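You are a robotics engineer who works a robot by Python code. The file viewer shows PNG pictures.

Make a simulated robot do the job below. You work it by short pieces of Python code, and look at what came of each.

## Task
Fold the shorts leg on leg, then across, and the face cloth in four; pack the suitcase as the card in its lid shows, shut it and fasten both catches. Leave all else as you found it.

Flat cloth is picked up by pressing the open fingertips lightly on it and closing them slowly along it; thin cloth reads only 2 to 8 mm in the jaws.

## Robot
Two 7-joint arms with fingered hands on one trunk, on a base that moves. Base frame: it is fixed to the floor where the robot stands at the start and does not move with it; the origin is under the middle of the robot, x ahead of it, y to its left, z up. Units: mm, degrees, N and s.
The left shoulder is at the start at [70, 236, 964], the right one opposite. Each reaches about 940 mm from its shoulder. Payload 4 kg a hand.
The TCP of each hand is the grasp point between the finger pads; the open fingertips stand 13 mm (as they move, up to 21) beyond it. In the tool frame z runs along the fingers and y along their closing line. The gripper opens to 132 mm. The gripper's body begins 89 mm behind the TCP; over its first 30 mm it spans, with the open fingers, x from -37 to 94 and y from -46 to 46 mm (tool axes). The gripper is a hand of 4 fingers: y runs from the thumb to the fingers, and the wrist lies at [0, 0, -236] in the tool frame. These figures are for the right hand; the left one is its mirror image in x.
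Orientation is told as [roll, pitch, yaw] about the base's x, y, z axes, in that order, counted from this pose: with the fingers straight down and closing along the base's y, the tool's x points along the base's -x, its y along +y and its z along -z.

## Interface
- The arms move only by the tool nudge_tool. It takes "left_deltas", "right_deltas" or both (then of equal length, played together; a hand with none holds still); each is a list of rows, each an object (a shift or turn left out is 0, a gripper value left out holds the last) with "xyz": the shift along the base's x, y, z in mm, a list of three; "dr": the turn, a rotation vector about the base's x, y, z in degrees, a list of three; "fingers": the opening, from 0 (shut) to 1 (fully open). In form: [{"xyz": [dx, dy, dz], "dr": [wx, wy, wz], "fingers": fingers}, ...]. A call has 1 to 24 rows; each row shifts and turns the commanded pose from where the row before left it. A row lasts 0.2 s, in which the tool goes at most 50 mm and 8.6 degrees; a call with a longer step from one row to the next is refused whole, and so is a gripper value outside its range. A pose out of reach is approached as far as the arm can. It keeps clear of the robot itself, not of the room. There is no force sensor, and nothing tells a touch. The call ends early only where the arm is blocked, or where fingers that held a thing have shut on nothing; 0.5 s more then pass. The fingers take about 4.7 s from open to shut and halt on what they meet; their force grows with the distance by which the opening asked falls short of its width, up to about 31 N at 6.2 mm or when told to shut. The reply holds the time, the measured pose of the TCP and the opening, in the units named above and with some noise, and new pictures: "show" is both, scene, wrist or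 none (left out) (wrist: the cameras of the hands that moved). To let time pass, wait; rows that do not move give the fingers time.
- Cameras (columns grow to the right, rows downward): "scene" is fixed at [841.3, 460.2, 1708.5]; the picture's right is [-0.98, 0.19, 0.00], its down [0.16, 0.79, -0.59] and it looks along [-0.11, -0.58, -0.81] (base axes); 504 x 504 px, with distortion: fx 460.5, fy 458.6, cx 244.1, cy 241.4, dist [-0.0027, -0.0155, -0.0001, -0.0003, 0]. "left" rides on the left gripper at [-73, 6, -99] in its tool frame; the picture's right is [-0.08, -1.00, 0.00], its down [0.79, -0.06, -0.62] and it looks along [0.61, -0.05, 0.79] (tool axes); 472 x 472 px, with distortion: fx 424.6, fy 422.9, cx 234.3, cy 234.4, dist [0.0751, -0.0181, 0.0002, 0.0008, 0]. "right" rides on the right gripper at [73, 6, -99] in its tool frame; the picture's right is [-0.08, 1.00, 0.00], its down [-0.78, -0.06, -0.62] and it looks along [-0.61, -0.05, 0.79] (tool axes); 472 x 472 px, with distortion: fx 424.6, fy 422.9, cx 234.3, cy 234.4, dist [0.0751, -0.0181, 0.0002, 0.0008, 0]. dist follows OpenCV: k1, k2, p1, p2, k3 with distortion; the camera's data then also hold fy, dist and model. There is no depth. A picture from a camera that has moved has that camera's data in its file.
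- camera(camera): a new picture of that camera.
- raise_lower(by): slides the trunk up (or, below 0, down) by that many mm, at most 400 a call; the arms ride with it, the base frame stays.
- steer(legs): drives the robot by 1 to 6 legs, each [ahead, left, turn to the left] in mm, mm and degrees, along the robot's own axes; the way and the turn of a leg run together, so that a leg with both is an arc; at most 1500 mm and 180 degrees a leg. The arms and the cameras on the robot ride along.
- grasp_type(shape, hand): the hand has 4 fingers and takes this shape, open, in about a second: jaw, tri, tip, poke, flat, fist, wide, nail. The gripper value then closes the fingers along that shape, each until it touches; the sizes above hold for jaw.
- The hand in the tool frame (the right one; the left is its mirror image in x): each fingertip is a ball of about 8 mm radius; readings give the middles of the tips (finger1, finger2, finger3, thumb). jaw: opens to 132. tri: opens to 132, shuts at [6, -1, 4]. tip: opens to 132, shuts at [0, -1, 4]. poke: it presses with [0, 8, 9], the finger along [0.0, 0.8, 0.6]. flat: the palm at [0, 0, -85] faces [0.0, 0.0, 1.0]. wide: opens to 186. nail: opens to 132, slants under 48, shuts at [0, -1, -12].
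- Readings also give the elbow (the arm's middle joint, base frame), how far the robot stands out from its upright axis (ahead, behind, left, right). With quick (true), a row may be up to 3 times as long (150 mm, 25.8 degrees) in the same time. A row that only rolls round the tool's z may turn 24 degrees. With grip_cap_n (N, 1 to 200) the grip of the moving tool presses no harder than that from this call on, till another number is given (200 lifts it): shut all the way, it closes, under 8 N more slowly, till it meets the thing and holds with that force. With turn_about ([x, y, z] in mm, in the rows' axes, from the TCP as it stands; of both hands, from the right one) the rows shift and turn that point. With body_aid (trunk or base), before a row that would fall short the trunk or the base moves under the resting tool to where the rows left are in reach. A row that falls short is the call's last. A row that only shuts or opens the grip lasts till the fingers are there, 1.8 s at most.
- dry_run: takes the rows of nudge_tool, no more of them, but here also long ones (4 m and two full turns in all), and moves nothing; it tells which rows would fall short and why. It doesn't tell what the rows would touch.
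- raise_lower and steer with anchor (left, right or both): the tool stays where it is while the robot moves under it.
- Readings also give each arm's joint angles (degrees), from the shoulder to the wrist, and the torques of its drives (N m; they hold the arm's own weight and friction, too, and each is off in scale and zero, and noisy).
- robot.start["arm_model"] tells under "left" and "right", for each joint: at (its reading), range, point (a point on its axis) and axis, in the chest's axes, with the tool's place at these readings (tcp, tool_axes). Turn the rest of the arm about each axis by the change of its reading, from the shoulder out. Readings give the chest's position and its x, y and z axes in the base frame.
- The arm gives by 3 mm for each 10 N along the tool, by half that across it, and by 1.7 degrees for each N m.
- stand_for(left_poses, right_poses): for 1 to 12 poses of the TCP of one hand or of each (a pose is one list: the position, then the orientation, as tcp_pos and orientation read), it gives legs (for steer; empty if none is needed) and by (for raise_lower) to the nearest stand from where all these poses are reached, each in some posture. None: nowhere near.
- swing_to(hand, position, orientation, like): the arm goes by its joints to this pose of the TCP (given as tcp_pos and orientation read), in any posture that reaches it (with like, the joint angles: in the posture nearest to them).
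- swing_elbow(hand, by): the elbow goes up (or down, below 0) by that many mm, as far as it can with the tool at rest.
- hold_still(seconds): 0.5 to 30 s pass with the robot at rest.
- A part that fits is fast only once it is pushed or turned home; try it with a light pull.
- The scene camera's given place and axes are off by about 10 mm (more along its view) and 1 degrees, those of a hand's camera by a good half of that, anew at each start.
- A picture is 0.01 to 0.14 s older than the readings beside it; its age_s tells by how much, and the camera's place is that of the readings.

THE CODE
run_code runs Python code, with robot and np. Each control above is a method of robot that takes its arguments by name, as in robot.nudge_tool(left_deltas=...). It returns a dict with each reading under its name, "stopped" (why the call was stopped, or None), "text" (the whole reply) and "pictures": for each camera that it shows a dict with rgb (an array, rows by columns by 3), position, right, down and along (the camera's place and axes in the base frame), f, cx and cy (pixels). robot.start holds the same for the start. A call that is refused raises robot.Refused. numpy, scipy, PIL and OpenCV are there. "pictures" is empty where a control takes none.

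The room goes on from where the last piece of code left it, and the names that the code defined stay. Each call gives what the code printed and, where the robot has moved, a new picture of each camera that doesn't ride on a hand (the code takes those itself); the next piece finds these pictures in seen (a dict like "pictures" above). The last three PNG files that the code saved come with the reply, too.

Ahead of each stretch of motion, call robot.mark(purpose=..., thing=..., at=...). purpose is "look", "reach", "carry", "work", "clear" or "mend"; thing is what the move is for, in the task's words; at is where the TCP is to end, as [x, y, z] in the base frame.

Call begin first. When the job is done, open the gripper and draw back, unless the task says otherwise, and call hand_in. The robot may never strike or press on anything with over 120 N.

Request:
begin()

```text
The code runs in /workdir/runs/start0.
clock: 0.0
left_tcp_pos: [439.4, 198.8, 1003.5]
left_orientation: [-0.3, 0.3, 0.2]
left_finger_gap: 131.9
left_shape: jaw
left_fingertips: [[-23.0, 74.2, 4.7], [0.1, 73.6, 5.9], [23.0, 73.9, 4.9], [0.2, -75.9, 4.3]]
left_joint angles: [164.3, 24.5, -133.0, 101.6, -80.8, 61.9, -124.2]
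left_joint torques: [11.02, -2.65, 4.41, -6.54, 0.05, -0.12, 0.02]
left_elbow: [179.0, 358.0, 1271.2]
right_tcp_pos: [514.2, -221.9, 1008.1]
right_orientation: [0.0, -0.2, -0.2]
right_finger_gap: 131.9
right_shape: jaw
right_fingertips: [[23.0, 73.6, 4.3], [0.3, 74.4, 5.2], [-22.6, 73.4, 4.9], [-0.3, -74.6, 3.7]]
right_joint angles: [157.0, 16.5, -141.4, 83.7, -83.8, 63.0, 40.1]
right_joint torques: [14.46, -1.19, 4.05, -6.16, 0.02, -0.03, -0.04]
right_elbow: [225.0, -315.0, 1265.9]
trunk travel left (down, up): [-443.0, 497.0]
robot x, y, heading: [1.2, -2.0, 0.1]
stands out: [570.0, 290.0, 440.0, 400.0]
chest position: [2.8, 0.2, 963.4]
chest axes: [[1.0, 0.0, -0.0029], [0.0, 1.0, -0.0001], [0.0029, 0.0001, 1.0]]
at 0 s; pictures: scene
```

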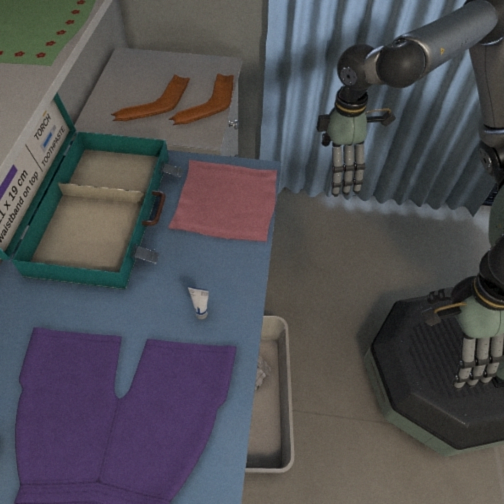

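```python
from PIL import Image
import json
print(robot.start.keys())
print(robot.start['arm_model'])
def save(p,name,scale=2):
    im=Image.fromarray(p['rgb']); im=im.resize((im.width*scale,im.height*scale),Image.LANCZOS); im.save(name)
P={}
for c in ['scene','left','right']:
    r=robot.camera(camera=c); p=r['pictures'][c]; P[c]=p
    print({k:v for k,v in p.items() if k!='rgb'})
    save(p,c+'.png')
```

```text
dict_keys(['stopped', 'text', 'clock', 'left_tcp_pos', 'left_orientation', 'left_finger_gap', 'left_shape', 'left_fingertips', 'left_joint angles', 'left_joint torques', 'left_elbow', 'right_tcp_pos', 'right_orientation', 'right_finger_gap', 'right_shape', 'right_fingertips', 'right_joint angles', 'right_joint torques', 'right_elbow', 'trunk travel left (down, up)', 'robot x, y, heading', 'stands out', 'chest position', 'chest axes', 'pictures', 'arm_model'])
{'left': {'at': [164.27, 24.45, -133.03, 101.65, -80.82, 61.86, -124.17], 'range': [[-66.0, 170.0], [-23.0, 147.0], [-147.0, 147.0], [2.0, 144.0], [-84.0, 84.0], [-115.0, 115.0], [-172.0, 172.0]], 'point': [[67.2, 162.2, 0.5], [67.2, 235.4, 0.5], [92.7, 278.5, 91.9], [175.2, 358.3, 308.5], [376.3, 160.8, 316.3], [433.4, 199.7, 279.1], [433.5, 199.4, 224.1]], 'axis': [[0.0, -1.0, -0.0001], [-0.9633, 0.0, 0.2683], [-0.2442, -0.4138, -0.877], [0.6284, 0.6213, -0.4682], [-0.3883, -0.271, -0.8808], [-0.5651, 0.825, -0.0047], [-0.0009, 0.0051, 1.0]], 'slides': [False, False, False, False, False, False, False], 'tcp': [433.6, 198.5, 42.8], 'tool_axes': [[-1.0, -0.0042, -0.0008], [-0.0042, 1.0, -0.0051], [0.0009, -0.0051, -1.0]]}, 'right': {'at': [157.02, 16.48, -141.38, 83.68, -83.81, 63.03, 40.07], 'range': [[-66.0, 170.0], [-23.0, 147.0], [-147.0, 147.0], [2.0, 144.0], [-84.0, 84.0], [-115.0, 115.0], [-172.0,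 172.0]], 'point': [[67.2, -162.4, 0.5], [67.2, -235.6, 0.4], [106.0, -265.2, 92.6], [221.1, -315.4, 303.1], [461.1, -168.4, 319.5], [506.3, -222.1, 284.4], [506.8, -222.1, 229.4]], 'axis': [[0.0, -1.0, -0.0001], [0.9218, 0.0, -0.3877], [0.3718, -0.2838, 0.8839], [-0.4893, 0.7492, 0.4464], [0.2826, -0.348, 0.8939], [0.7674, 0.6411, 0.0069], [0.009, 0.0, -1.0]], 'slides': [False, False, False, False, False, False, False], 'tcp': [508.4, -222.1, 48.0], 'tool_axes': [[-1.0, 0.0035, -0.009], [0.0035, 1.0, 0.0], [0.009, 0.0, -1.0]]}}
{'position': array([ 841.3,  460.2, 1708.5]), 'right': array([-0.9813,  0.1926,  0.    ]), 'down': array([ 0.1552,  0.7907, -0.5922]), 'along': array([-0.1141, -0.5811, -0.8058]), 'f': 460.5, 'cx': 244.1, 'cy': 241.4, 'fy': 458.6, 'dist': array([-0.0027, -0.0155, -0.0001, -0.0003,  0.    ]), 'model': 'radial', 'age_s': 0.03}
{'position': array([ 513.3,  205.2, 1100.9]), 'right': array([ 0.0806, -0.9968,  0.0047]), 'down': array([-0.7824, -0.0604,  0.6199]), 'along': array([-0.6175, -0.0538, -0.7846]), 'f': 424.6, 'cx': 234.3, 'cy': 234.4, 'fy': 422.9, 'dist': array([ 0.0751, -0.0181,  0.0002,  0.0008,  0.    ]), 'model': 'radial', 'age_s': 0.05}
{'position': array([ 441.7, -215.5, 1106.6]), 'right': array([8.190e-02, 9.966e-01, 2.000e-04]), 'down': array([ 0.7816, -0.0644,  0.6203]), 'along': array([ 0.6183, -0.0506, -0.7843]), 'f': 424.6, 'cx': 234.3, 'cy': 234.4, 'fy': 422.9, 'dist': array([ 0.0751, -0.0181,  0.0002,  0.0008,  0.    ]), 'model': 'radial', 'age_s': 0.056}
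at 0 s; pictures: scene.png, left.png, right.png
```

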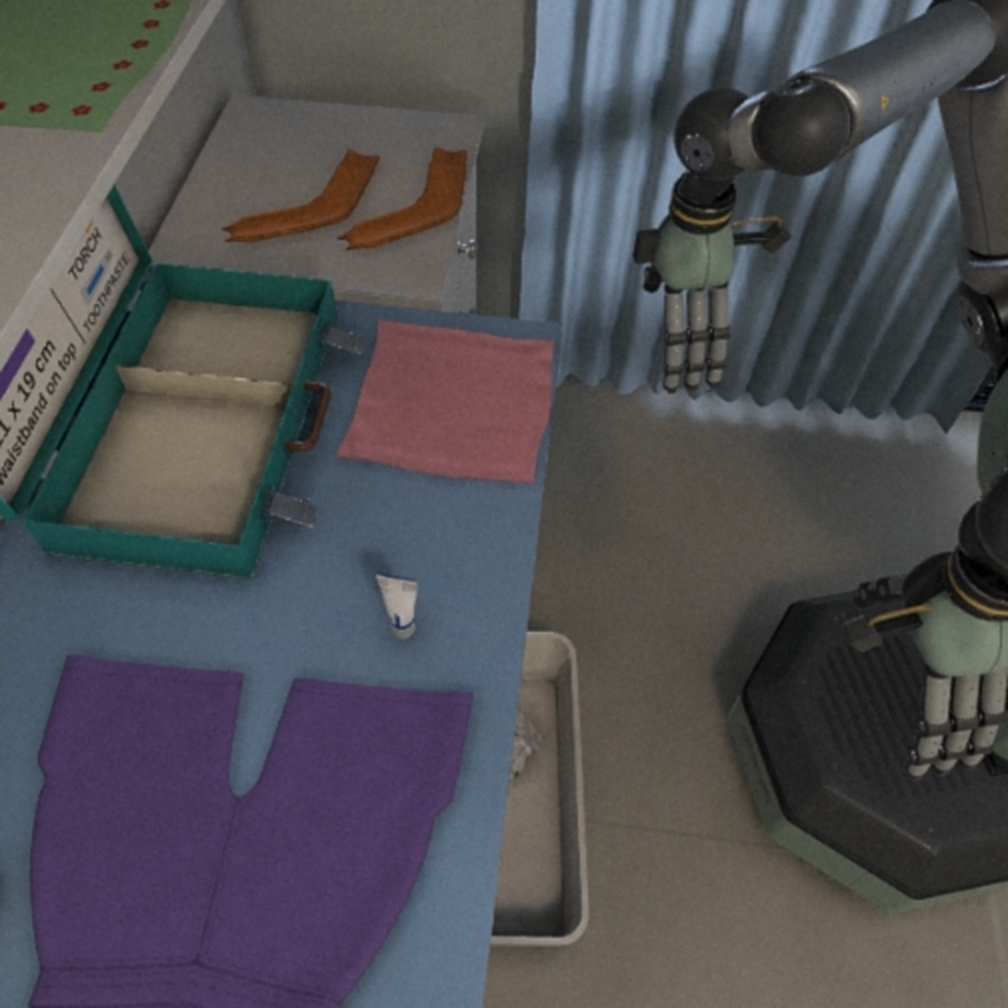

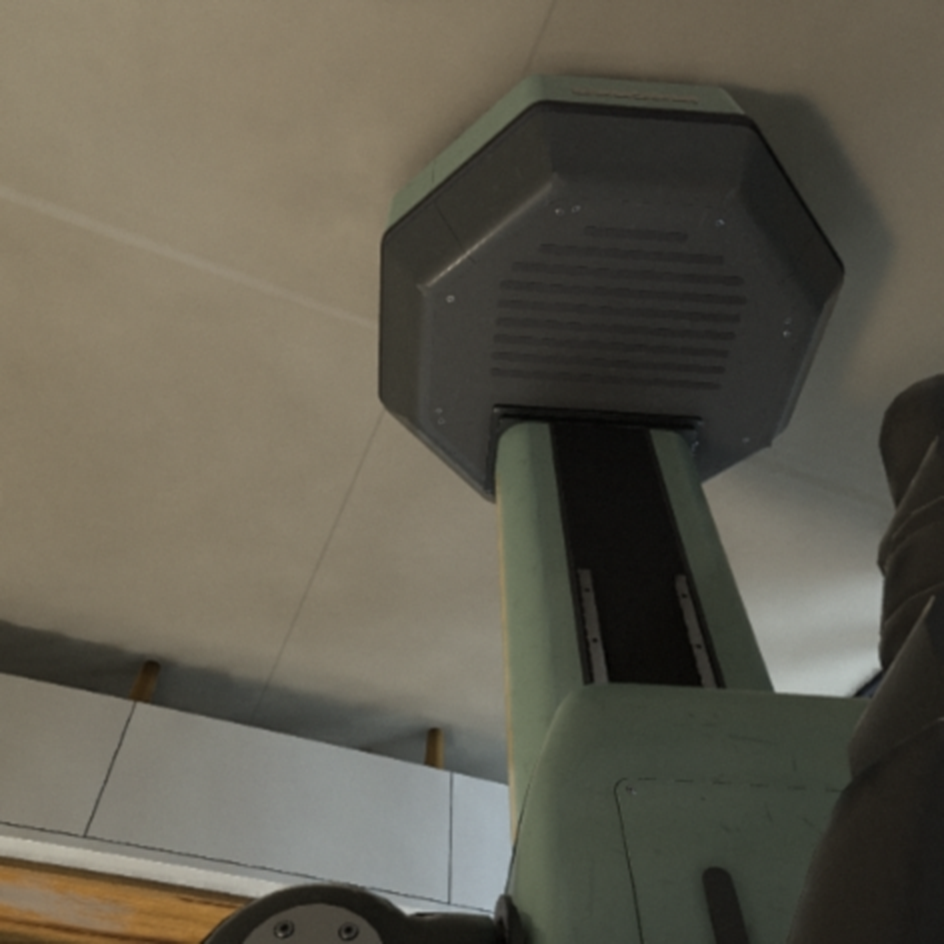

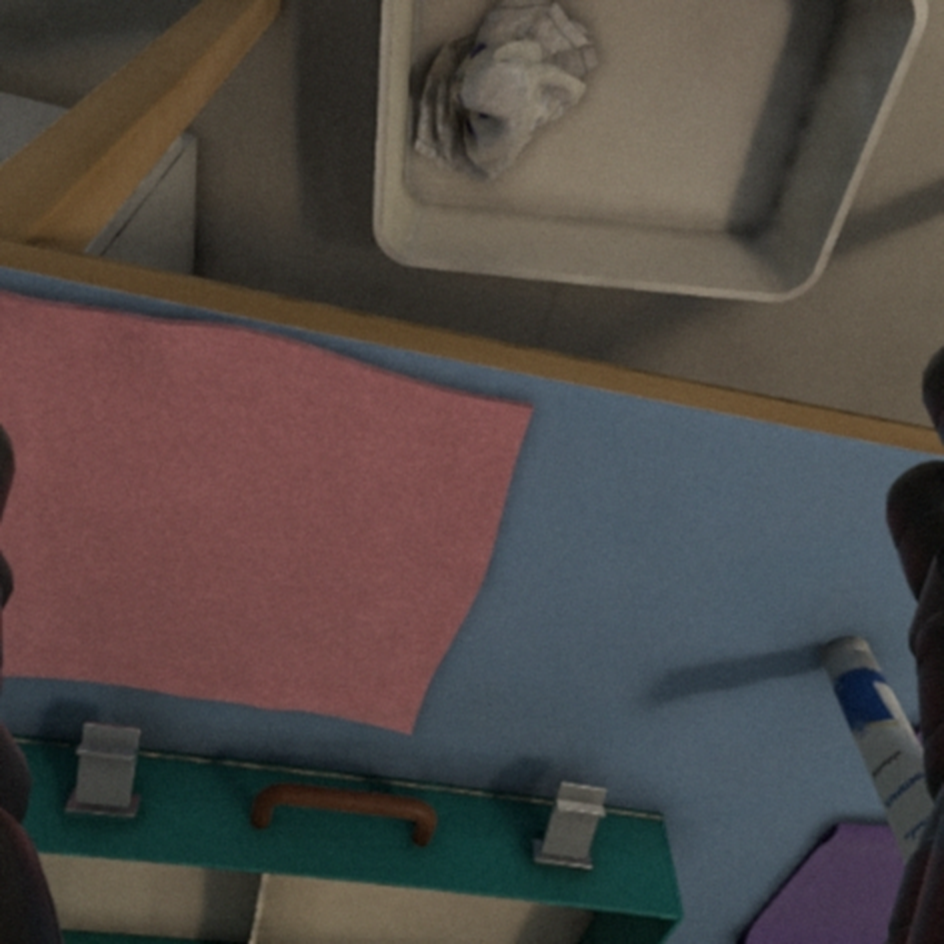

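```python
import cv2
from scipy.spatial.transform import Rotation as Rot
np.set_printoptions(precision=1,suppress=True,linewidth=150)
def K(p): return np.array([[p['f'],0,p['cx']],[0,p['fy'],p['cy']],[0,0,1.]])
def RM(p): return np.array([p['right'],p['down'],p['along']],float)
def ray(p,uv):
    n=cv2.undistortPoints(np.array([[uv]],float),K(p),np.array(p['dist'],float))[0,0]
    d=RM(p).T@np.array([n[0],n[1],1]); return np.array(p['position'],float),d/np.linalg.norm(d)
def onz(p,uv,z):
    o,d=ray(p,uv); return o+d*(z-o[2])/d[2]
def proj(p,X):
    X=np.atleast_2d(np.array(X,float)); c=(X-p['position'])@RM(p).T
    return cv2.projectPoints(c,np.zeros(3),np.zeros(3),K(p),np.array(p['dist'],float))[0][:,0]
def tri(obs):
    A=np.zeros((3,3));b=np.zeros(3);L=[]
    for p,uv in obs:
        o,d=ray(p,uv);M=np.eye(3)-np.outer(d,d);A+=M;b+=M@o;L.append((o,M))
    X=np.linalg.solve(A,b);return X,[round(float(np.linalg.norm(M@(X-o))),1) for o,M in L]
def h(u,v,s=2): return ((u+.5)/s-.5,(v+.5)/s-.5)
S=P['scene'];R=P['right']
for a,b in [((533,481),(533,406)),((338,456),(412,734)),((252,574),(663,816)),((243,545),(682,917)),((403,630),(845,652)),((472,693),(838,824))]:
    print(tri([(S,h(*a)),(R,h(*b))]))
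def crop(p,box,name,s=5,rot=0):
    im=Image.fromarray(p['rgb']).crop(box); im=im.resize((im.width*s,im.height*s),Image.BICUBIC)
    if rot: im=im.rotate(rot,expand=True)
    im.save(name)
crop(S,(0,80,200,300),'a.png',5)
crop(S,(0,270,260,504),'b.png',4)
crop(R,(0,330,400,472),'c.png',3,180)
```

```text
(array([ 657.6, -201.8,  785.4]), [3.5, 3.5])
(array([ 891.4, -284.7,  792.1]), [4.3, 4.3])
(array([1004.8, -127.7,  790.1]), [0.9, 0.9])
(array([1002.1, -127.3,  855.5]), [2.8, 2.8])
(array([845.8, -29.7, 781.6]), [3.9, 3.9])
(array([824.7,   6.8, 847.3]), [87.4, 87.4])
at 0 s; pictures: a.png, b.png, c.png
```

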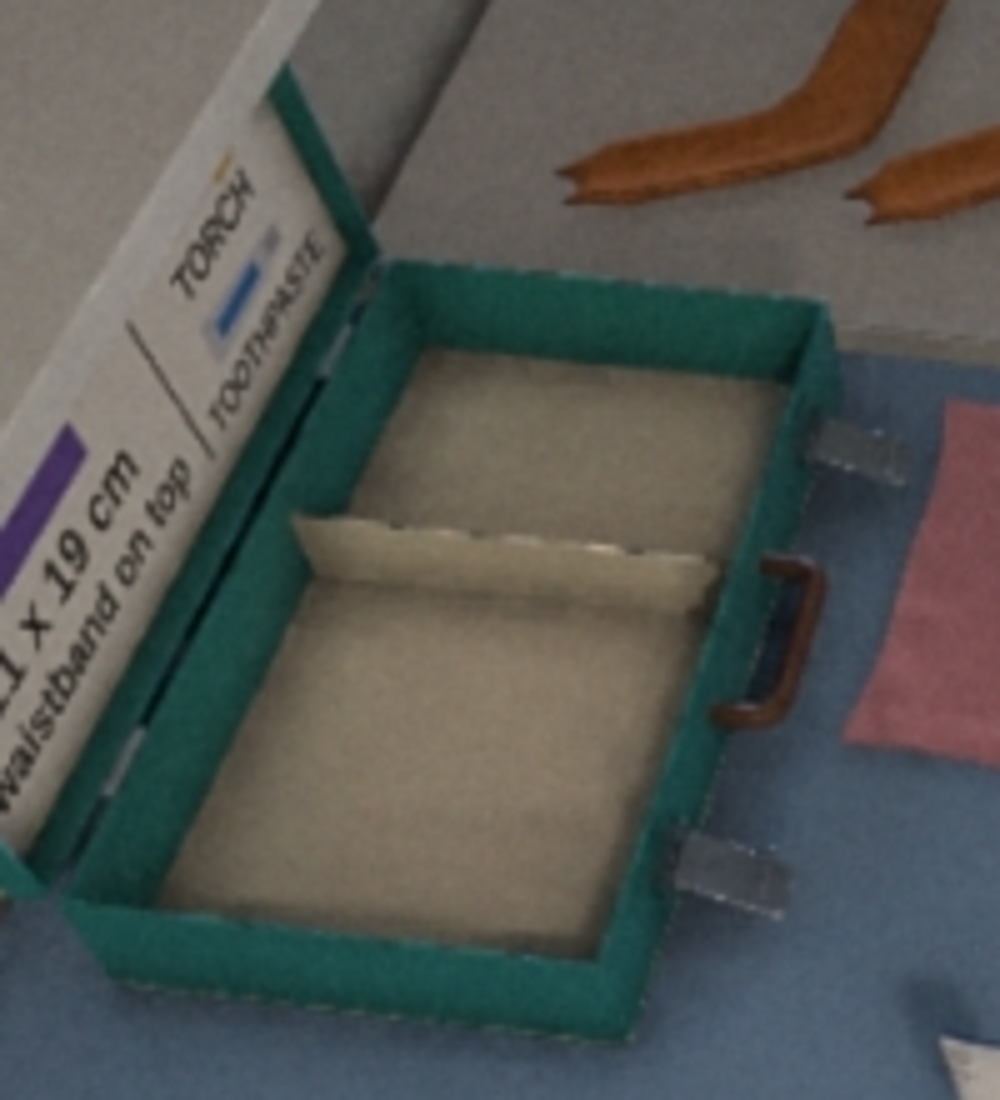

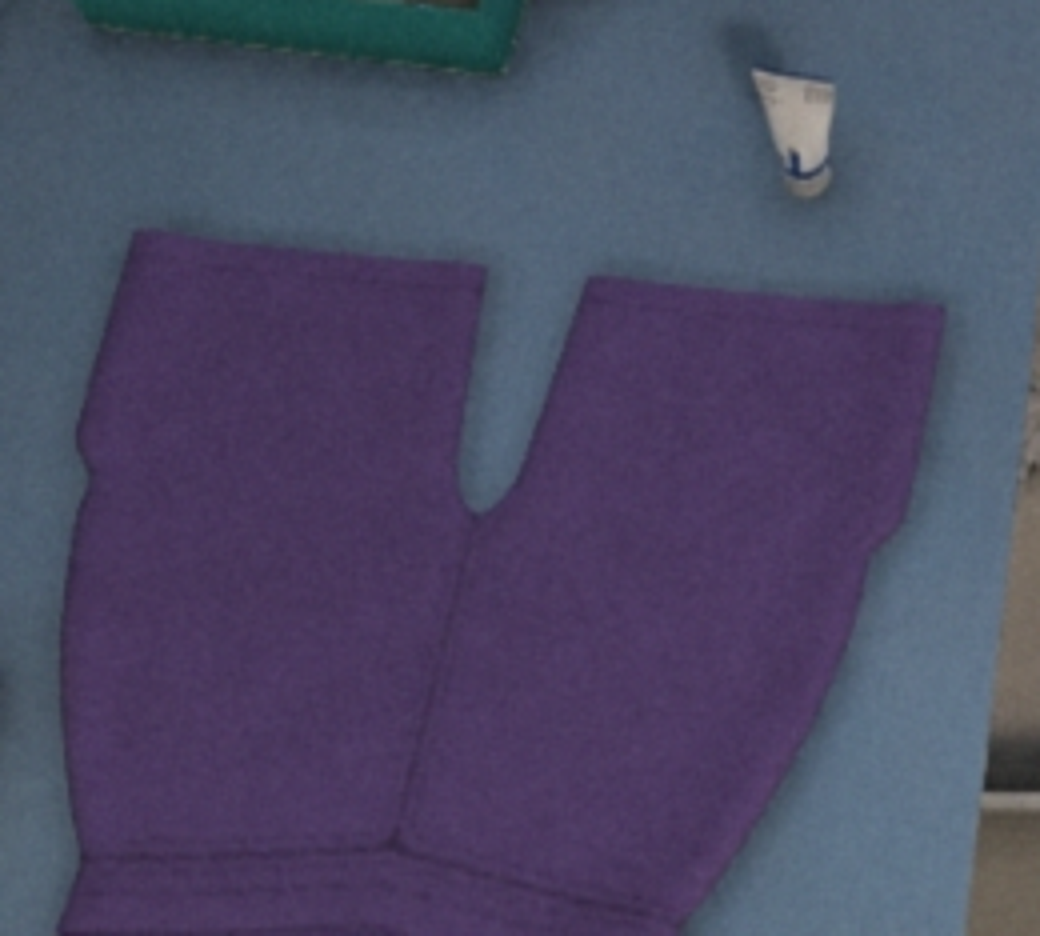

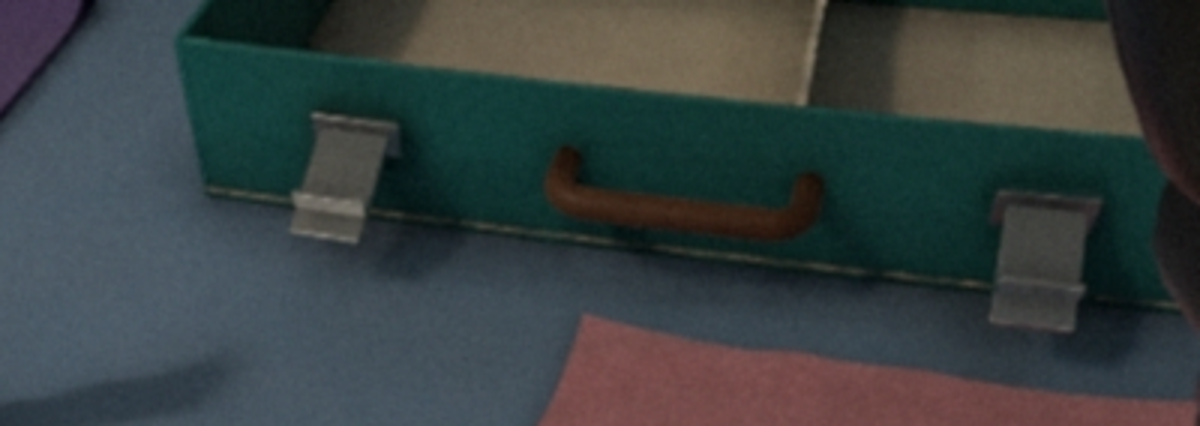

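```python
def ortho(p,z,xr,yr,name=None,s=1.0,grid=50,gain=1.3):
    # picture: up=+x, left=+y
    xs=np.arange(xr[1],xr[0],-1/s);ys=np.arange(yr[1],yr[0],-1/s)
    X,Y=np.meshgrid(xs,ys,indexing='ij');pts=np.stack([X,Y,np.full_like(X,z)],-1).reshape(-1,3)
    c=(pts-p['position'])@RM(p).T
    bad=(c[:,2]<1)|(np.hypot(c[:,0],c[:,1])>1.0*np.abs(c[:,2]))
    zz=np.maximum(c[:,2],1e-3);a=c[:,0]/zz;b=c[:,1]/zz;k=p['dist'];r2=a*a+b*b;f=1+k[0]*r2+k[1]*r2*r2
    u=p['f']*(a*f+2*k[2]*a*b+k[3]*(r2+2*a*a))+p['cx'];v=p['fy']*(b*f+k[2]*(r2+2*b*b)+2*k[3]*a*b)+p['cy']
    u[bad]=-10;v[bad]=-10
    im=cv2.remap(p['rgb'],u.reshape(X.shape).astype(np.float32),v.reshape(X.shape).astype(np.float32),cv2.INTER_CUBIC)
    im=np.clip(im*float(gain),0,255).astype(np.uint8)
    if grid:
        ov=im.copy()
        for x in range(int(np.ceil(xr[0]/grid))*grid,int(xr[1])+1,grid):
            r_=int(round((xr[1]-x)*s));cv2.line(ov,(0,r_),(im.shape[1],r_),(255,255,255),1);cv2.putText(im,str(x),(2,r_-2),0,0.4,(255,255,0),1);cv2.putText(ov,str(x),(2,r_-2),0,0.4,(255,255,0),1)
        for y in range(int(np.ceil(yr[0]/grid))*grid,int(yr[1])+1,grid):
            c_=int(round((yr[1]-y)*s));cv2.line(ov,(c_,0),(c_,im.shape[0]),(255,255,255),1);cv2.putText(im,str(y),(c_+2,12),0,0.4,(255,255,0),1);cv2.putText(ov,str(y),(c_+2,12),0,0.4,(255,255,0),1)
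        im=cv2.addWeighted(im,0.75,ov,0.25,0)
    if name: Image.fromarray(im).save(name)
    return im
ortho(S,787,(500,1450),(-900,500),'a.png',1.0)
ortho(R,787,(500,1250),(-700,200),'b.png',1.0)
for n,uv in dict(hemFarOut=(68,657),hemFarIn=(243,673),crotch=(238,797),hemNearIn=(295,679),hemNearOut=(472,693),wbFar=(41,969),wbMid=(199,963),wbNear=(342,1001),c1=(379,320),c2=(554,341),c3=(533,481),c4=(338,456),te1=(560,325),te2=(484,1005)).items(): print(n,onz(S,h(*uv),787))
```

```text
hemFarOut [1206.8  -60.9  787. ]
hemFarIn [1019.8   -5.2  787. ]
crotch [1029.8  128.7  787. ]
hemNearIn [965.3  12.5 787. ]
hemNearOut [781.7  64.9 787. ]
wbFar [1209.5  251.3  787. ]
wbMid [1069.8  272.9  787. ]
wbNear [946.6 327.5 787. ]
c1 [ 808.6 -519.8  787. ]
c2 [ 573.1 -430.6  787. ]
c3 [ 656.1 -197.2  787. ]
c4 [ 890.2 -283.6  787. ]
te1 [ 557.2 -460.1  787. ]
te2 [824.7 354.6 787. ]
at 0 s; pictures: a.png, b.png
```

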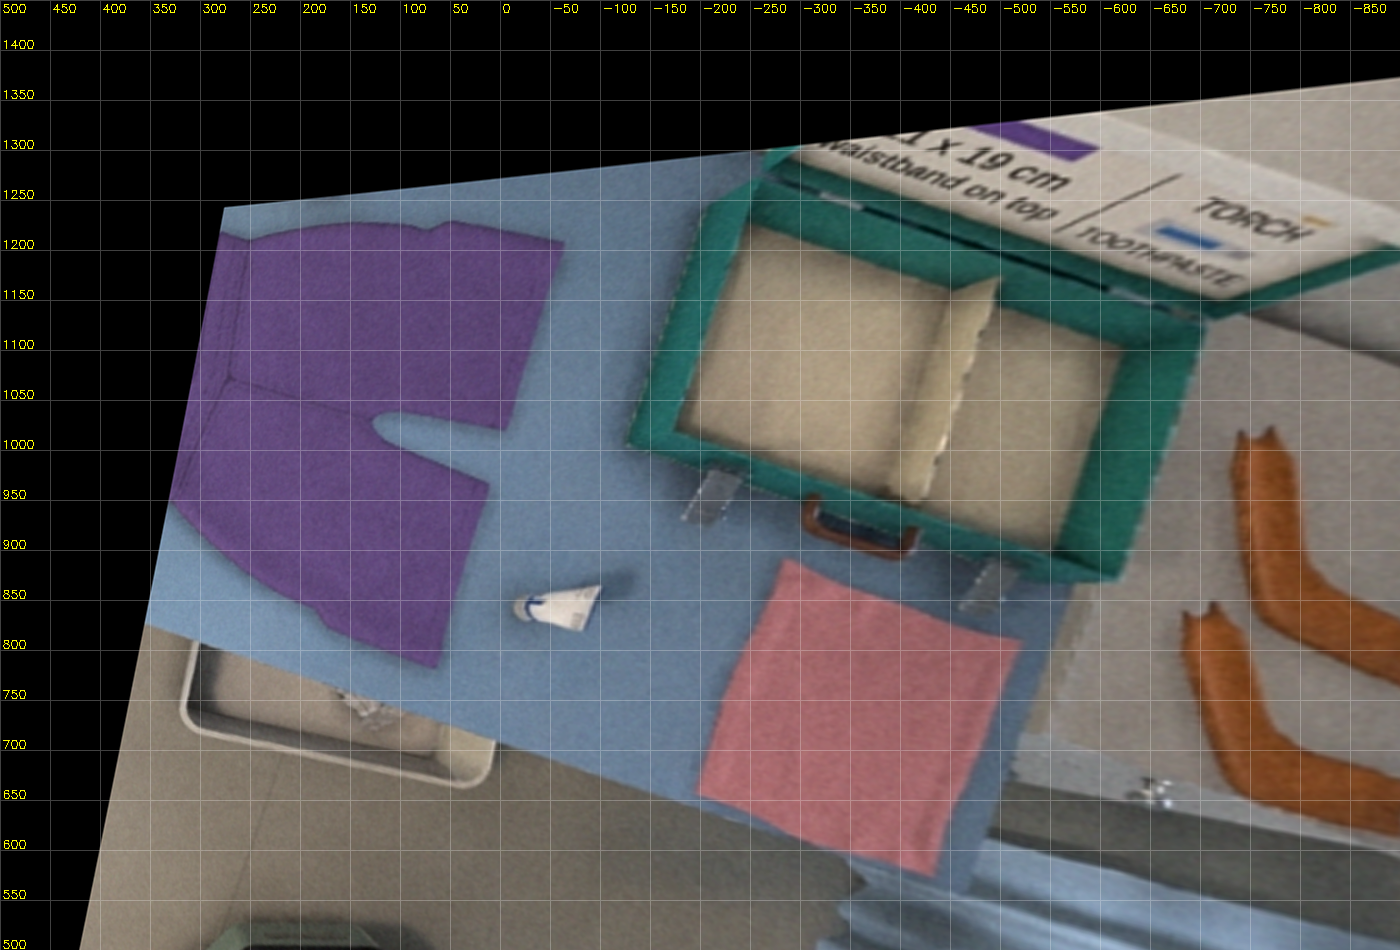

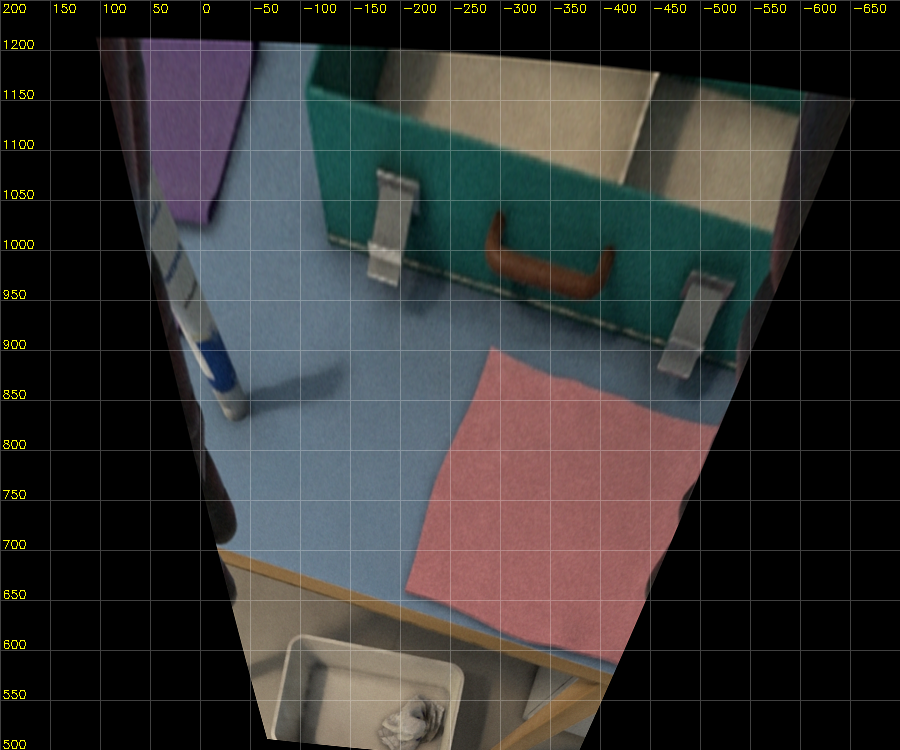

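```python
th=np.radians(-18.2);U=np.array([np.cos(th),np.sin(th),0]);V=np.array([-np.sin(th),np.cos(th),0]);Z=np.array([0,0,1.])
def T(X): X=np.array(X,float);return np.stack([X@U,X@V,X[...,2]],-1)
def B(u,v,z): return U*u+V*v+Z*z
print(tri([(S,h(583,938)),(R,h(922,10))]))
for z in (100,150,200,250):
    print(z,[T(onz(S,h(*a),z)) for a in [(573,638),(586,938)]],[T(onz(R,h(*a),z)) for a in [(380,260),(810,297),(925,10)]])
L=P['left']
print('base',[T(onz(S,h(*a),120)) for a in [(740,700),(790,604),(775,830),(900,900)]])
print('base',[onz(L,h(*a),60) for a in [(535,77),(728,88),(390,205),(845,270),(380,400)]])
print('curtain',[T(onz(S,h(*a),20)) for a in [(560,385),(750,415),(945,432)]])
for n,uv in dict(hemFarOut=(68,657),hemFarIn=(243,673),crotch=(238,797),hemNearIn=(295,679),hemNearOut=(472,693),wbFar=(41,969),wbMid=(199,963),wbNear=(342,1001),c1=(379,320),c2=(554,341),c3=(533,481),c4=(338,456),te1=(560,325),te2=(484,1005),paste=(403,630),b1=(252,574),b2=(45,552),dark=(0,890)).items(): print(n,T(onz(S,h(*uv),787)))
for n,uv in dict(a=(243,545),b=(25,521),c=(155,265),d=(331,281)).items(): print(n,T(onz(S,h(*uv),855)))
for z in (1000,1100,1200,1300): print(z,T(onz(S,h(230,0),z)),T(onz(S,h(0,320),z)))
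```

```text
(array([652.1, 217.2, 147. ]), [7.4, 7.4])
100 [array([ 594.1, -124.2,  100. ]), array([536.4, 402.3, 100. ])] [array([959.3, -68.4, 100. ]), array([883.1, 479.1, 100. ]), array([561.8, 434.6, 100. ])]
150 [array([596. , -98.6, 150. ]), array([540.1, 411.5, 150. ])] [array([935.9, -68.4, 150. ]), array([863.4, 452. , 150. ]), array([558. , 409.7, 150. ])]
200 [array([597.9, -73. , 200. ]), array([543.8, 420.8, 200. ])] [array([912.4, -68.3, 200. ]), array([843.7, 424.9, 200. ]), array([554.3, 384.8, 200. ])]
250 [array([599.8, -47.4, 250. ]), array([547.5, 430. , 250. ])] [array([888.9, -68.2, 250. ]), array([824.1, 397.8, 250. ]), array([550.6, 359.9, 250. ])]
base [array([283.5, -26.1, 120. ]), array([ 179.3, -239.7,  120. ]), array([233.4, 201.3, 120. ]), array([ 39.3, 289.1, 120. ])]
base [array([265.8, 105.5,  60. ]), array([ 269.5, -114.6,   60. ]), array([106.2, 266.1,  60. ]), array([  62.3, -326.6,   60. ]), array([-186.5,  274.5,   60. ])]
curtain [array([ 671.3, -853.5,   20. ]), array([ 209.5, -812.6,   20. ]), array([-249.3, -816.3,   20. ])]
hemFarOut [1165.4  319.   787. ]
hemFarIn [970.5 313.6 787. ]
crotch [938.1 443.9 787. ]
hemNearIn [913.1 313.4 787. ]
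hemNearOut [722.4 305.8 787. ]
wbFar [1070.5  616.5  787. ]
wbMid [931.1 593.3 787. ]
wbNear [796.9 606.8 787. ]
c1 [ 930.5 -241.2  787. ]
c2 [ 678.9 -230.   787. ]
c3 [684.8  17.6 787. ]
c4 [934.2   8.7 787. ]
te1 [ 673.1 -263.   787. ]
te2 [672.7 594.4 787. ]
paste [808.5 241.2 787. ]
b1 [994.8 191.6 787. ]
b2 [1245.3  192.6  787. ]
dark [1135.9  557.3  787. ]
a [989.7 194.4 855. ]
b [1240.7  193.7  855. ]
c [1241.7 -241.6  855. ]
d [ 990.4 -239.2  855. ]
1000 [1237.7 -701.9 1000. ] [1281.2   27.4 1000. ]
1100 [1155.5 -504.1 1100. ] [1192.9  122.3 1100. ]
1200 [1073.3 -306.2 1200. ] [1104.6  217.3 1200. ]
1300 [ 991.2 -108.3 1300. ] [1016.3  312.2 1300. ]
at 0 s; pictures: none, as the robot has not moved
```

```python
from scipy.spatial.transform import Slerp
R0=np.diag([-1.,1,-1])
def ori2R(o): return Rot.from_euler('xyz',o,degrees=True).as_matrix()@R0
def R2ori(Rm): return Rot.from_matrix(Rm@R0.T).as_euler('xyz',degrees=True)
def rv(a,deg): a=np.array(a,float);return Rot.from_rotvec(a/np.linalg.norm(a)*np.radians(deg)).as_matrix()
def TR(yaw=0,fwd=0,left=0):
    "tool attitude in table terms: yaw about z from the table's inward axis, fingers tipped forward(+u) / to the left(+v)"
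    return rv(U,left)@rv(V,-fwd)@rv(Z,yaw-18.2)@R0
last=robot.start
CMD={s:[np.array(last[s+'_tcp_pos'],float),ori2R(last[s+'_orientation']),1.0] for s in('left','right')}
def resync(sides=('left','right')):
    for s in sides: CMD[s][0]=np.array(last[s+'_tcp_pos'],float);CMD[s][1]=ori2R(last[s+'_orientation'])
def show(r=None,sides=('left','right')):
    r=r or last
    print('t',r['clock'],'stopped',r['stopped'],'base',r['robot x, y, heading'],'chest z',r['chest position'][2])
    for s in sides:
        p=np.array(r[s+'_tcp_pos']);e=Rot.from_matrix(ori2R(r[s+'_orientation'])@CMD[s][1].T).magnitude()
        print(' ',s,'T',T(p),'err',T(p-CMD[s][0]),round(np.degrees(e),1),'gap',r[s+'_finger_gap'],'q',r[s+'_joint angles'],'elbow',T(r[s+'_elbow']))
        print('     tau',r[s+'_joint torques'],'tips',r[s+'_fingertips'])
def rows_from(s,poses):
    p,Rm,f=CMD[s];rows=[]
    for (p2,R2,f2) in poses:
        row={'xyz':[float(x) for x in p2-p],'dr':[float(x) for x in Rot.from_matrix(R2@Rm.T).as_rotvec(degrees=True)]}
        if f2 is not None: row['fingers']=float(np.clip(f2,0,1))
        rows.append(row);p,Rm=p2,R2
    return rows
def play(left=None,right=None,dry=False,**kw):
    global last
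    seq={k:v for k,v in (('left',left),('right',right)) if v}
    n=max(len(v) for v in seq.values())
    for k in seq: seq[k]=list(seq[k])+[(seq[k][-1][0],seq[k][-1][1],None)]*(n-len(seq[k]))
    if dry:
        idx=np.unique(np.linspace(0,n-1,min(n,24)).round().astype(int))
        r=robot.dry_run(**{k+'_deltas':rows_from(k,[v[i] for i in idx]) for k,v in seq.items()});print(r['text']);return r
    nc=int(np.ceil(n/24));step=int(np.ceil(n/nc))
    for i in range(0,n,step):
        r=robot.nudge_tool(**{k+'_deltas':rows_from(k,v[i:i+step]) for k,v in seq.items()},**kw);last=r
        for k,v in seq.items():
            q=v[i:i+step];CMD[k][0]=q[-1][0].copy();CMD[k][1]=q[-1][1].copy()
            fs=[x[2] for x in q if x[2] is not None]
            if fs: CMD[k][2]=fs[-1]
        if r['stopped']: print('STOPPED',r['text']);break
    return r
def line(p0,Ra,p1,Rb,n,f0=None,f1=None,ease=True):
    sl=Slerp([0,1],Rot.from_matrix([Ra,Rb]));out=[]
    for i in range(1,n+1):
        t=i/n
        if ease: t=0.5*t+0.5*(3*t*t-2*t**3)
        out.append((p0+(p1-p0)*t,sl(min(t,1)).as_matrix(),None if f1 is None else (f1 if f0 is None else f0+(f1-f0)*i/n)))
    return out
def cam(c,name=None,s=2,rot=180):
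    p=robot.camera(camera=c)['pictures'][c]
    if name:
        im=Image.fromarray(p['rgb']);im=im.resize((im.width*s,im.height*s),Image.LANCZOS)
        if c!='scene': im=im.rotate(rot)
        im.save(name)
    return p
def hr(u,v,s=2): a,b=h(u,v,s);return (471-a,471-b)
pl,Rl,_=CMD['left'];pr,Rr,_=CMD['right']
n=24;Ls=[]
for i in range(1,n+1):
    t=i/n;Ls.append((pl+np.array([30,20,60])*t,rv([0,1,0],-14*t)@rv(Z,188*t)@Rl,None))
Rs=line(pr,Rr,pr+np.array([90,0,110]),rv(Z,-4)@rv([0,1,0],-38)@R0,n)
play(Ls,Rs,dry=True)
```

```text
every row is in reach
left fingertips at the last pose, as now bent (base frame): [[457.0, 141.0, 1056.0], [479.0, 145.0, 1061.0], [501.0, 148.0, 1067.0], [457.0, 293.0, 1058.0]]
right fingertips at the last pose, as now bent (base frame): [[593.0, -147.0, 1101.0], [611.0, -148.0, 1115.0], [629.0, -150.0, 1129.0], [600.0, -297.0, 1116.0]]
at 0 s; pictures: scene
```

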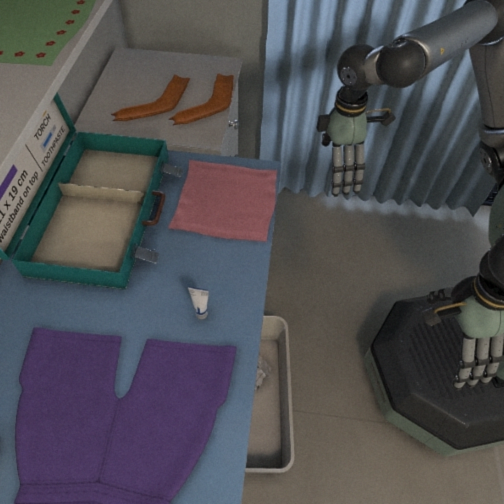

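```python
robot.mark(purpose='look',thing='card in the suitcase lid',at=[float(x) for x in Rs[-1][0]])
play(Ls,Rs);show()
L1=cam('left','a.png');R1=cam('right','b.png')
```

```text
t 6.0 stopped None base [1.2, -2.0, 0.1] chest z 963.9
  left T [ 375.5  353.3 1064. ] err [-2.  -1.2  0.5] 0.3 gap 131.9 q [168.6, 27.7, -129.5, 98.2, -84.1, 52.7, 61.2] elbow [  28.   404.9 1273.2]
     tau [9.5, -3.29, 4.58, -6.46, 0.31, -0.26, 0.01] tips [[-23.0, 74.2, 4.7], [0.1, 73.6, 5.9], [23.0, 73.9, 4.9], [0.2, -75.9, 4.3]]
  right T [ 641.6  -23.1 1118.4] err [-1.7 -1.   0.3] 0.1 gap 131.9 q [162.1, 27.0, -126.9, 89.0, -73.1, 28.8, 59.3] elbow [ 292.7 -294.2 1264. ]
     tau [11.92, -3.5, 5.25, -6.39, 0.59, -0.49, -0.08] tips [[23.0, 73.6, 4.3], [0.3, 74.4, 5.2], [-22.6, 73.4, 4.9], [-0.3, -74.6, 3.7]]
at 6 s; pictures: scene, a.png, b.png
```

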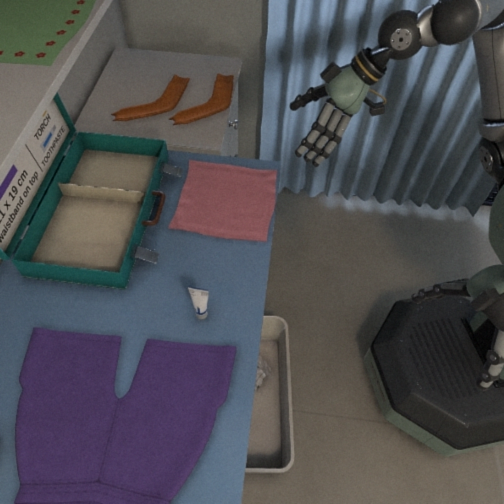

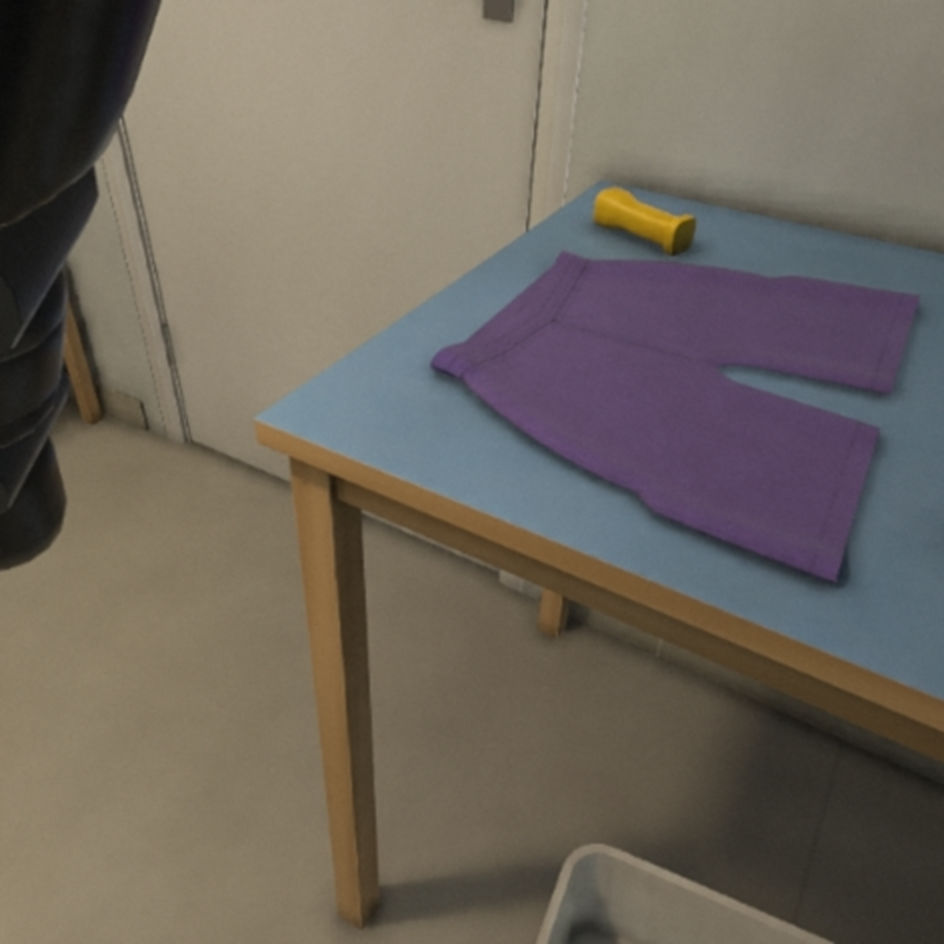

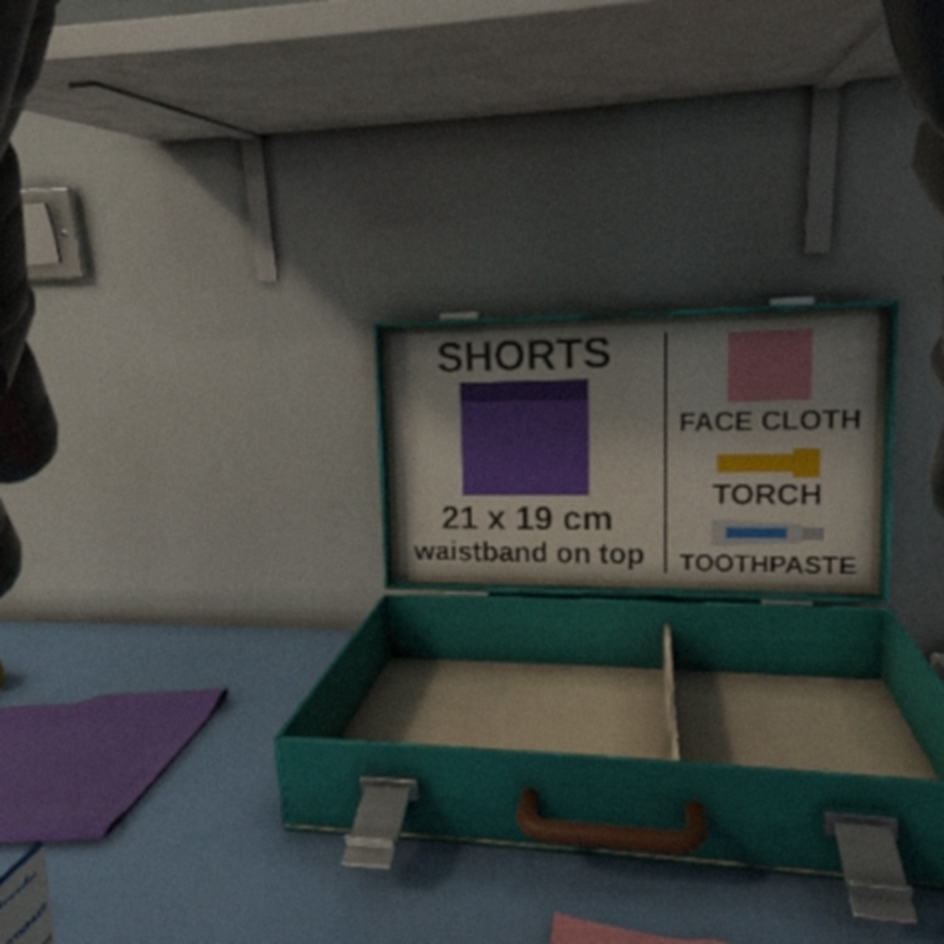

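```python
def triT(obs): X,e=tri(obs);return T(X),e
def onu(p,uv,u):
    o,d=ray(p,uv);return o+d*(u-o@U)/(d@U)
def onv(p,uv,v):
    o,d=ray(p,uv);return o+d*(v-o@V)/(d@V)
print('hemFarOut',triT([(S,h(68,657)),(L1,hr(919,296)),(R1,hr(226,688))]))
print('hemFarIn',triT([(S,h(243,673)),(L1,hr(893,391)),(R1,hr(104,834))]))
print('hemNearIn',triT([(S,h(295,679)),(L1,hr(879,429))]))
print('hemNearOut',triT([(S,h(472,693)),(L1,hr(837,581))]))
print('wbMid',triT([(S,h(199,963)),(L1,hr(555,320))]))
print('case FL bottom',triT([(S,h(252,574)),(R,h(663,816)),(R1,hr(285,828))]))
print('case FL top',triT([(S,h(243,545)),(R,h(682,917)),(R1,hr(277,738))]))
print('case BL top',triT([(S,h(25,521)),(R1,hr(385,597))]))
print('case BR top',triT([(S,h(155,265)),(R1,hr(888,608))]))
print('divider back',triT([(S,h(117,367)),(R1,hr(667,624))]))
print('divider front',triT([(R,h(264,874)),(R1,hr(676,759))]))
print('c4',triT([(S,h(338,456)),(R,h(412,734)),(R1,hr(555,913))]))
for n,uv in dict(tFL=(255,419),tBL=(604,182),tF=(940,702),wbN=(432,364),wbF=(563,252),torchL=(606,220),torchR=(682,248)).items(): print(n,T(onz(L1,hr(*uv),787)))
print('leg',T(onz(L1,hr(360,926),0)),T(onz(L1,hr(550,636),0)),'wall',T(onz(L1,hr(190,443),0)),T(onz(L1,hr(930,785),0)),'tub',T(onz(L1,hr(585,847),150)))
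print('table back',T(onz(R1,hr(10,622),787)),T(onz(R1,hr(345,632),787)))
for u in (1290,1320,1350): print(u,'lid',T(onu(R1,hr(376,325),u)),T(onu(R1,hr(897,301),u)),T(onu(S,h(112,190),u)),'shelf back',T(onu(R1,hr(255,136),u)),T(onu(R1,hr(825,87),u)))
for z in (1250,1280,1310): print(z,'shelf front',T(onz(R1,hr(50,57),z)),T(onz(R1,hr(500,10),z)),T(onz(S,h(0,320),z)),T(onz(S,h(230,0),z)))
def orthoT(p,z,ur,vr,name=None,s=1.0,grid=50,gain=1.4):
    q=dict(p);q['position']=T(p['position'])
    for k in('right','down','along'): q[k]=T(p[k])
    return ortho(q,z,ur,vr,name,s,grid,gain)
orthoT(L1,790,(640,1360),(250,800),'a.png',1.4)
orthoT(S,790,(640,1360),(-300,800),'b.png',1.2)
crop(L1,(0,170,280,400),'c.png',4,180)
```

```text
hemFarOut (array([1165.8,  316. ,  789.3]), [3.8, 4.7, 4.0])
hemFarIn (array([973.5, 307.1, 786. ]), [5.9, 5.7, 3.9])
hemNearIn (array([917.3, 304.7, 778.3]), [4.8, 4.8])
hemNearOut (array([724.8, 296.9, 781.4]), [6.2, 6.2])
wbMid (array([937. , 588. , 775.8]), [4.6, 4.6])
case FL bottom (array([995.3, 191.1, 788.4]), [1.4, 2.2, 2.4])
case FL top (array([993.1, 190.4, 854.6]), [4.1, 2.3, 3.2])
case BL top (array([1245. ,  189.8,  850.2]), [1.0, 1.0])
case BR top (array([1243.3, -244.8,  854.7]), [2.0, 2.0])
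divider back (array([1239.5,  -67.9,  833.9]), [2.2, 2.2])
divider front (array([978.5, -66.1, 867.9]), [0.5, 0.5])
c4 (array([937. ,   5.7, 791.2]), [5.8, 3.5, 3.6])
tFL [656.6 686.1 787. ]
tBL [1274.4  685.5  787. ]
tF [661.4 228.6 787. ]
wbN [794.9 624.6 787. ]
wbF [1058.3  635.3  787. ]
torchL [1164.4  634.3  787. ]
torchR [1142.   538.2  787. ]
leg [686.5 644.5   0. ] [1250.3  654.2    0. ] wall [1315.7 1576.6    0. ] [1306.5   46.1    0. ] tub [849.8 424.8 150. ]
table back [1303.9  639.2  787. ] [1302.6  253.8  787. ]
1290 lid [1290.   192.4 1101.5] [1290.  -248.4 1104.3] [1290.  -284.1  944. ] shelf back [1290.   289.8 1269. ] [1290.  -184.2 1269.3]
1320 lid [1320.   201.7 1099.6] [1320.  -256.3 1102.5] [1320.  -330.7  907.9] shelf back [1320.   303.  1273.6] [1320.  -189.6 1274. ]
1350 lid [1350.   211.1 1097.6] [1350.  -264.3 1100.7] [1350.  -377.2  871.7] shelf back [1350.   316.1 1278.3] [1350.  -195.1 1278.6]
1250 shelf front [ 918.2  220.8 1250. ] [ 909.1   10.9 1250. ] [1060.4  264.7 1250. ] [1032.3 -207.3 1250. ]
1280 shelf front [1036.9  301.4 1280. ] [1025.1   28.  1280. ] [1033.9  293.2 1280. ] [1007.6 -147.9 1280. ]
1310 shelf front [1155.6  382.1 1310. ] [1141.1   45.2 1310. ] [1007.4  321.7 1310. ] [ 982.9  -88.5 1310. ]
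at 6 s; pictures: a.png, b.png, c.png
```

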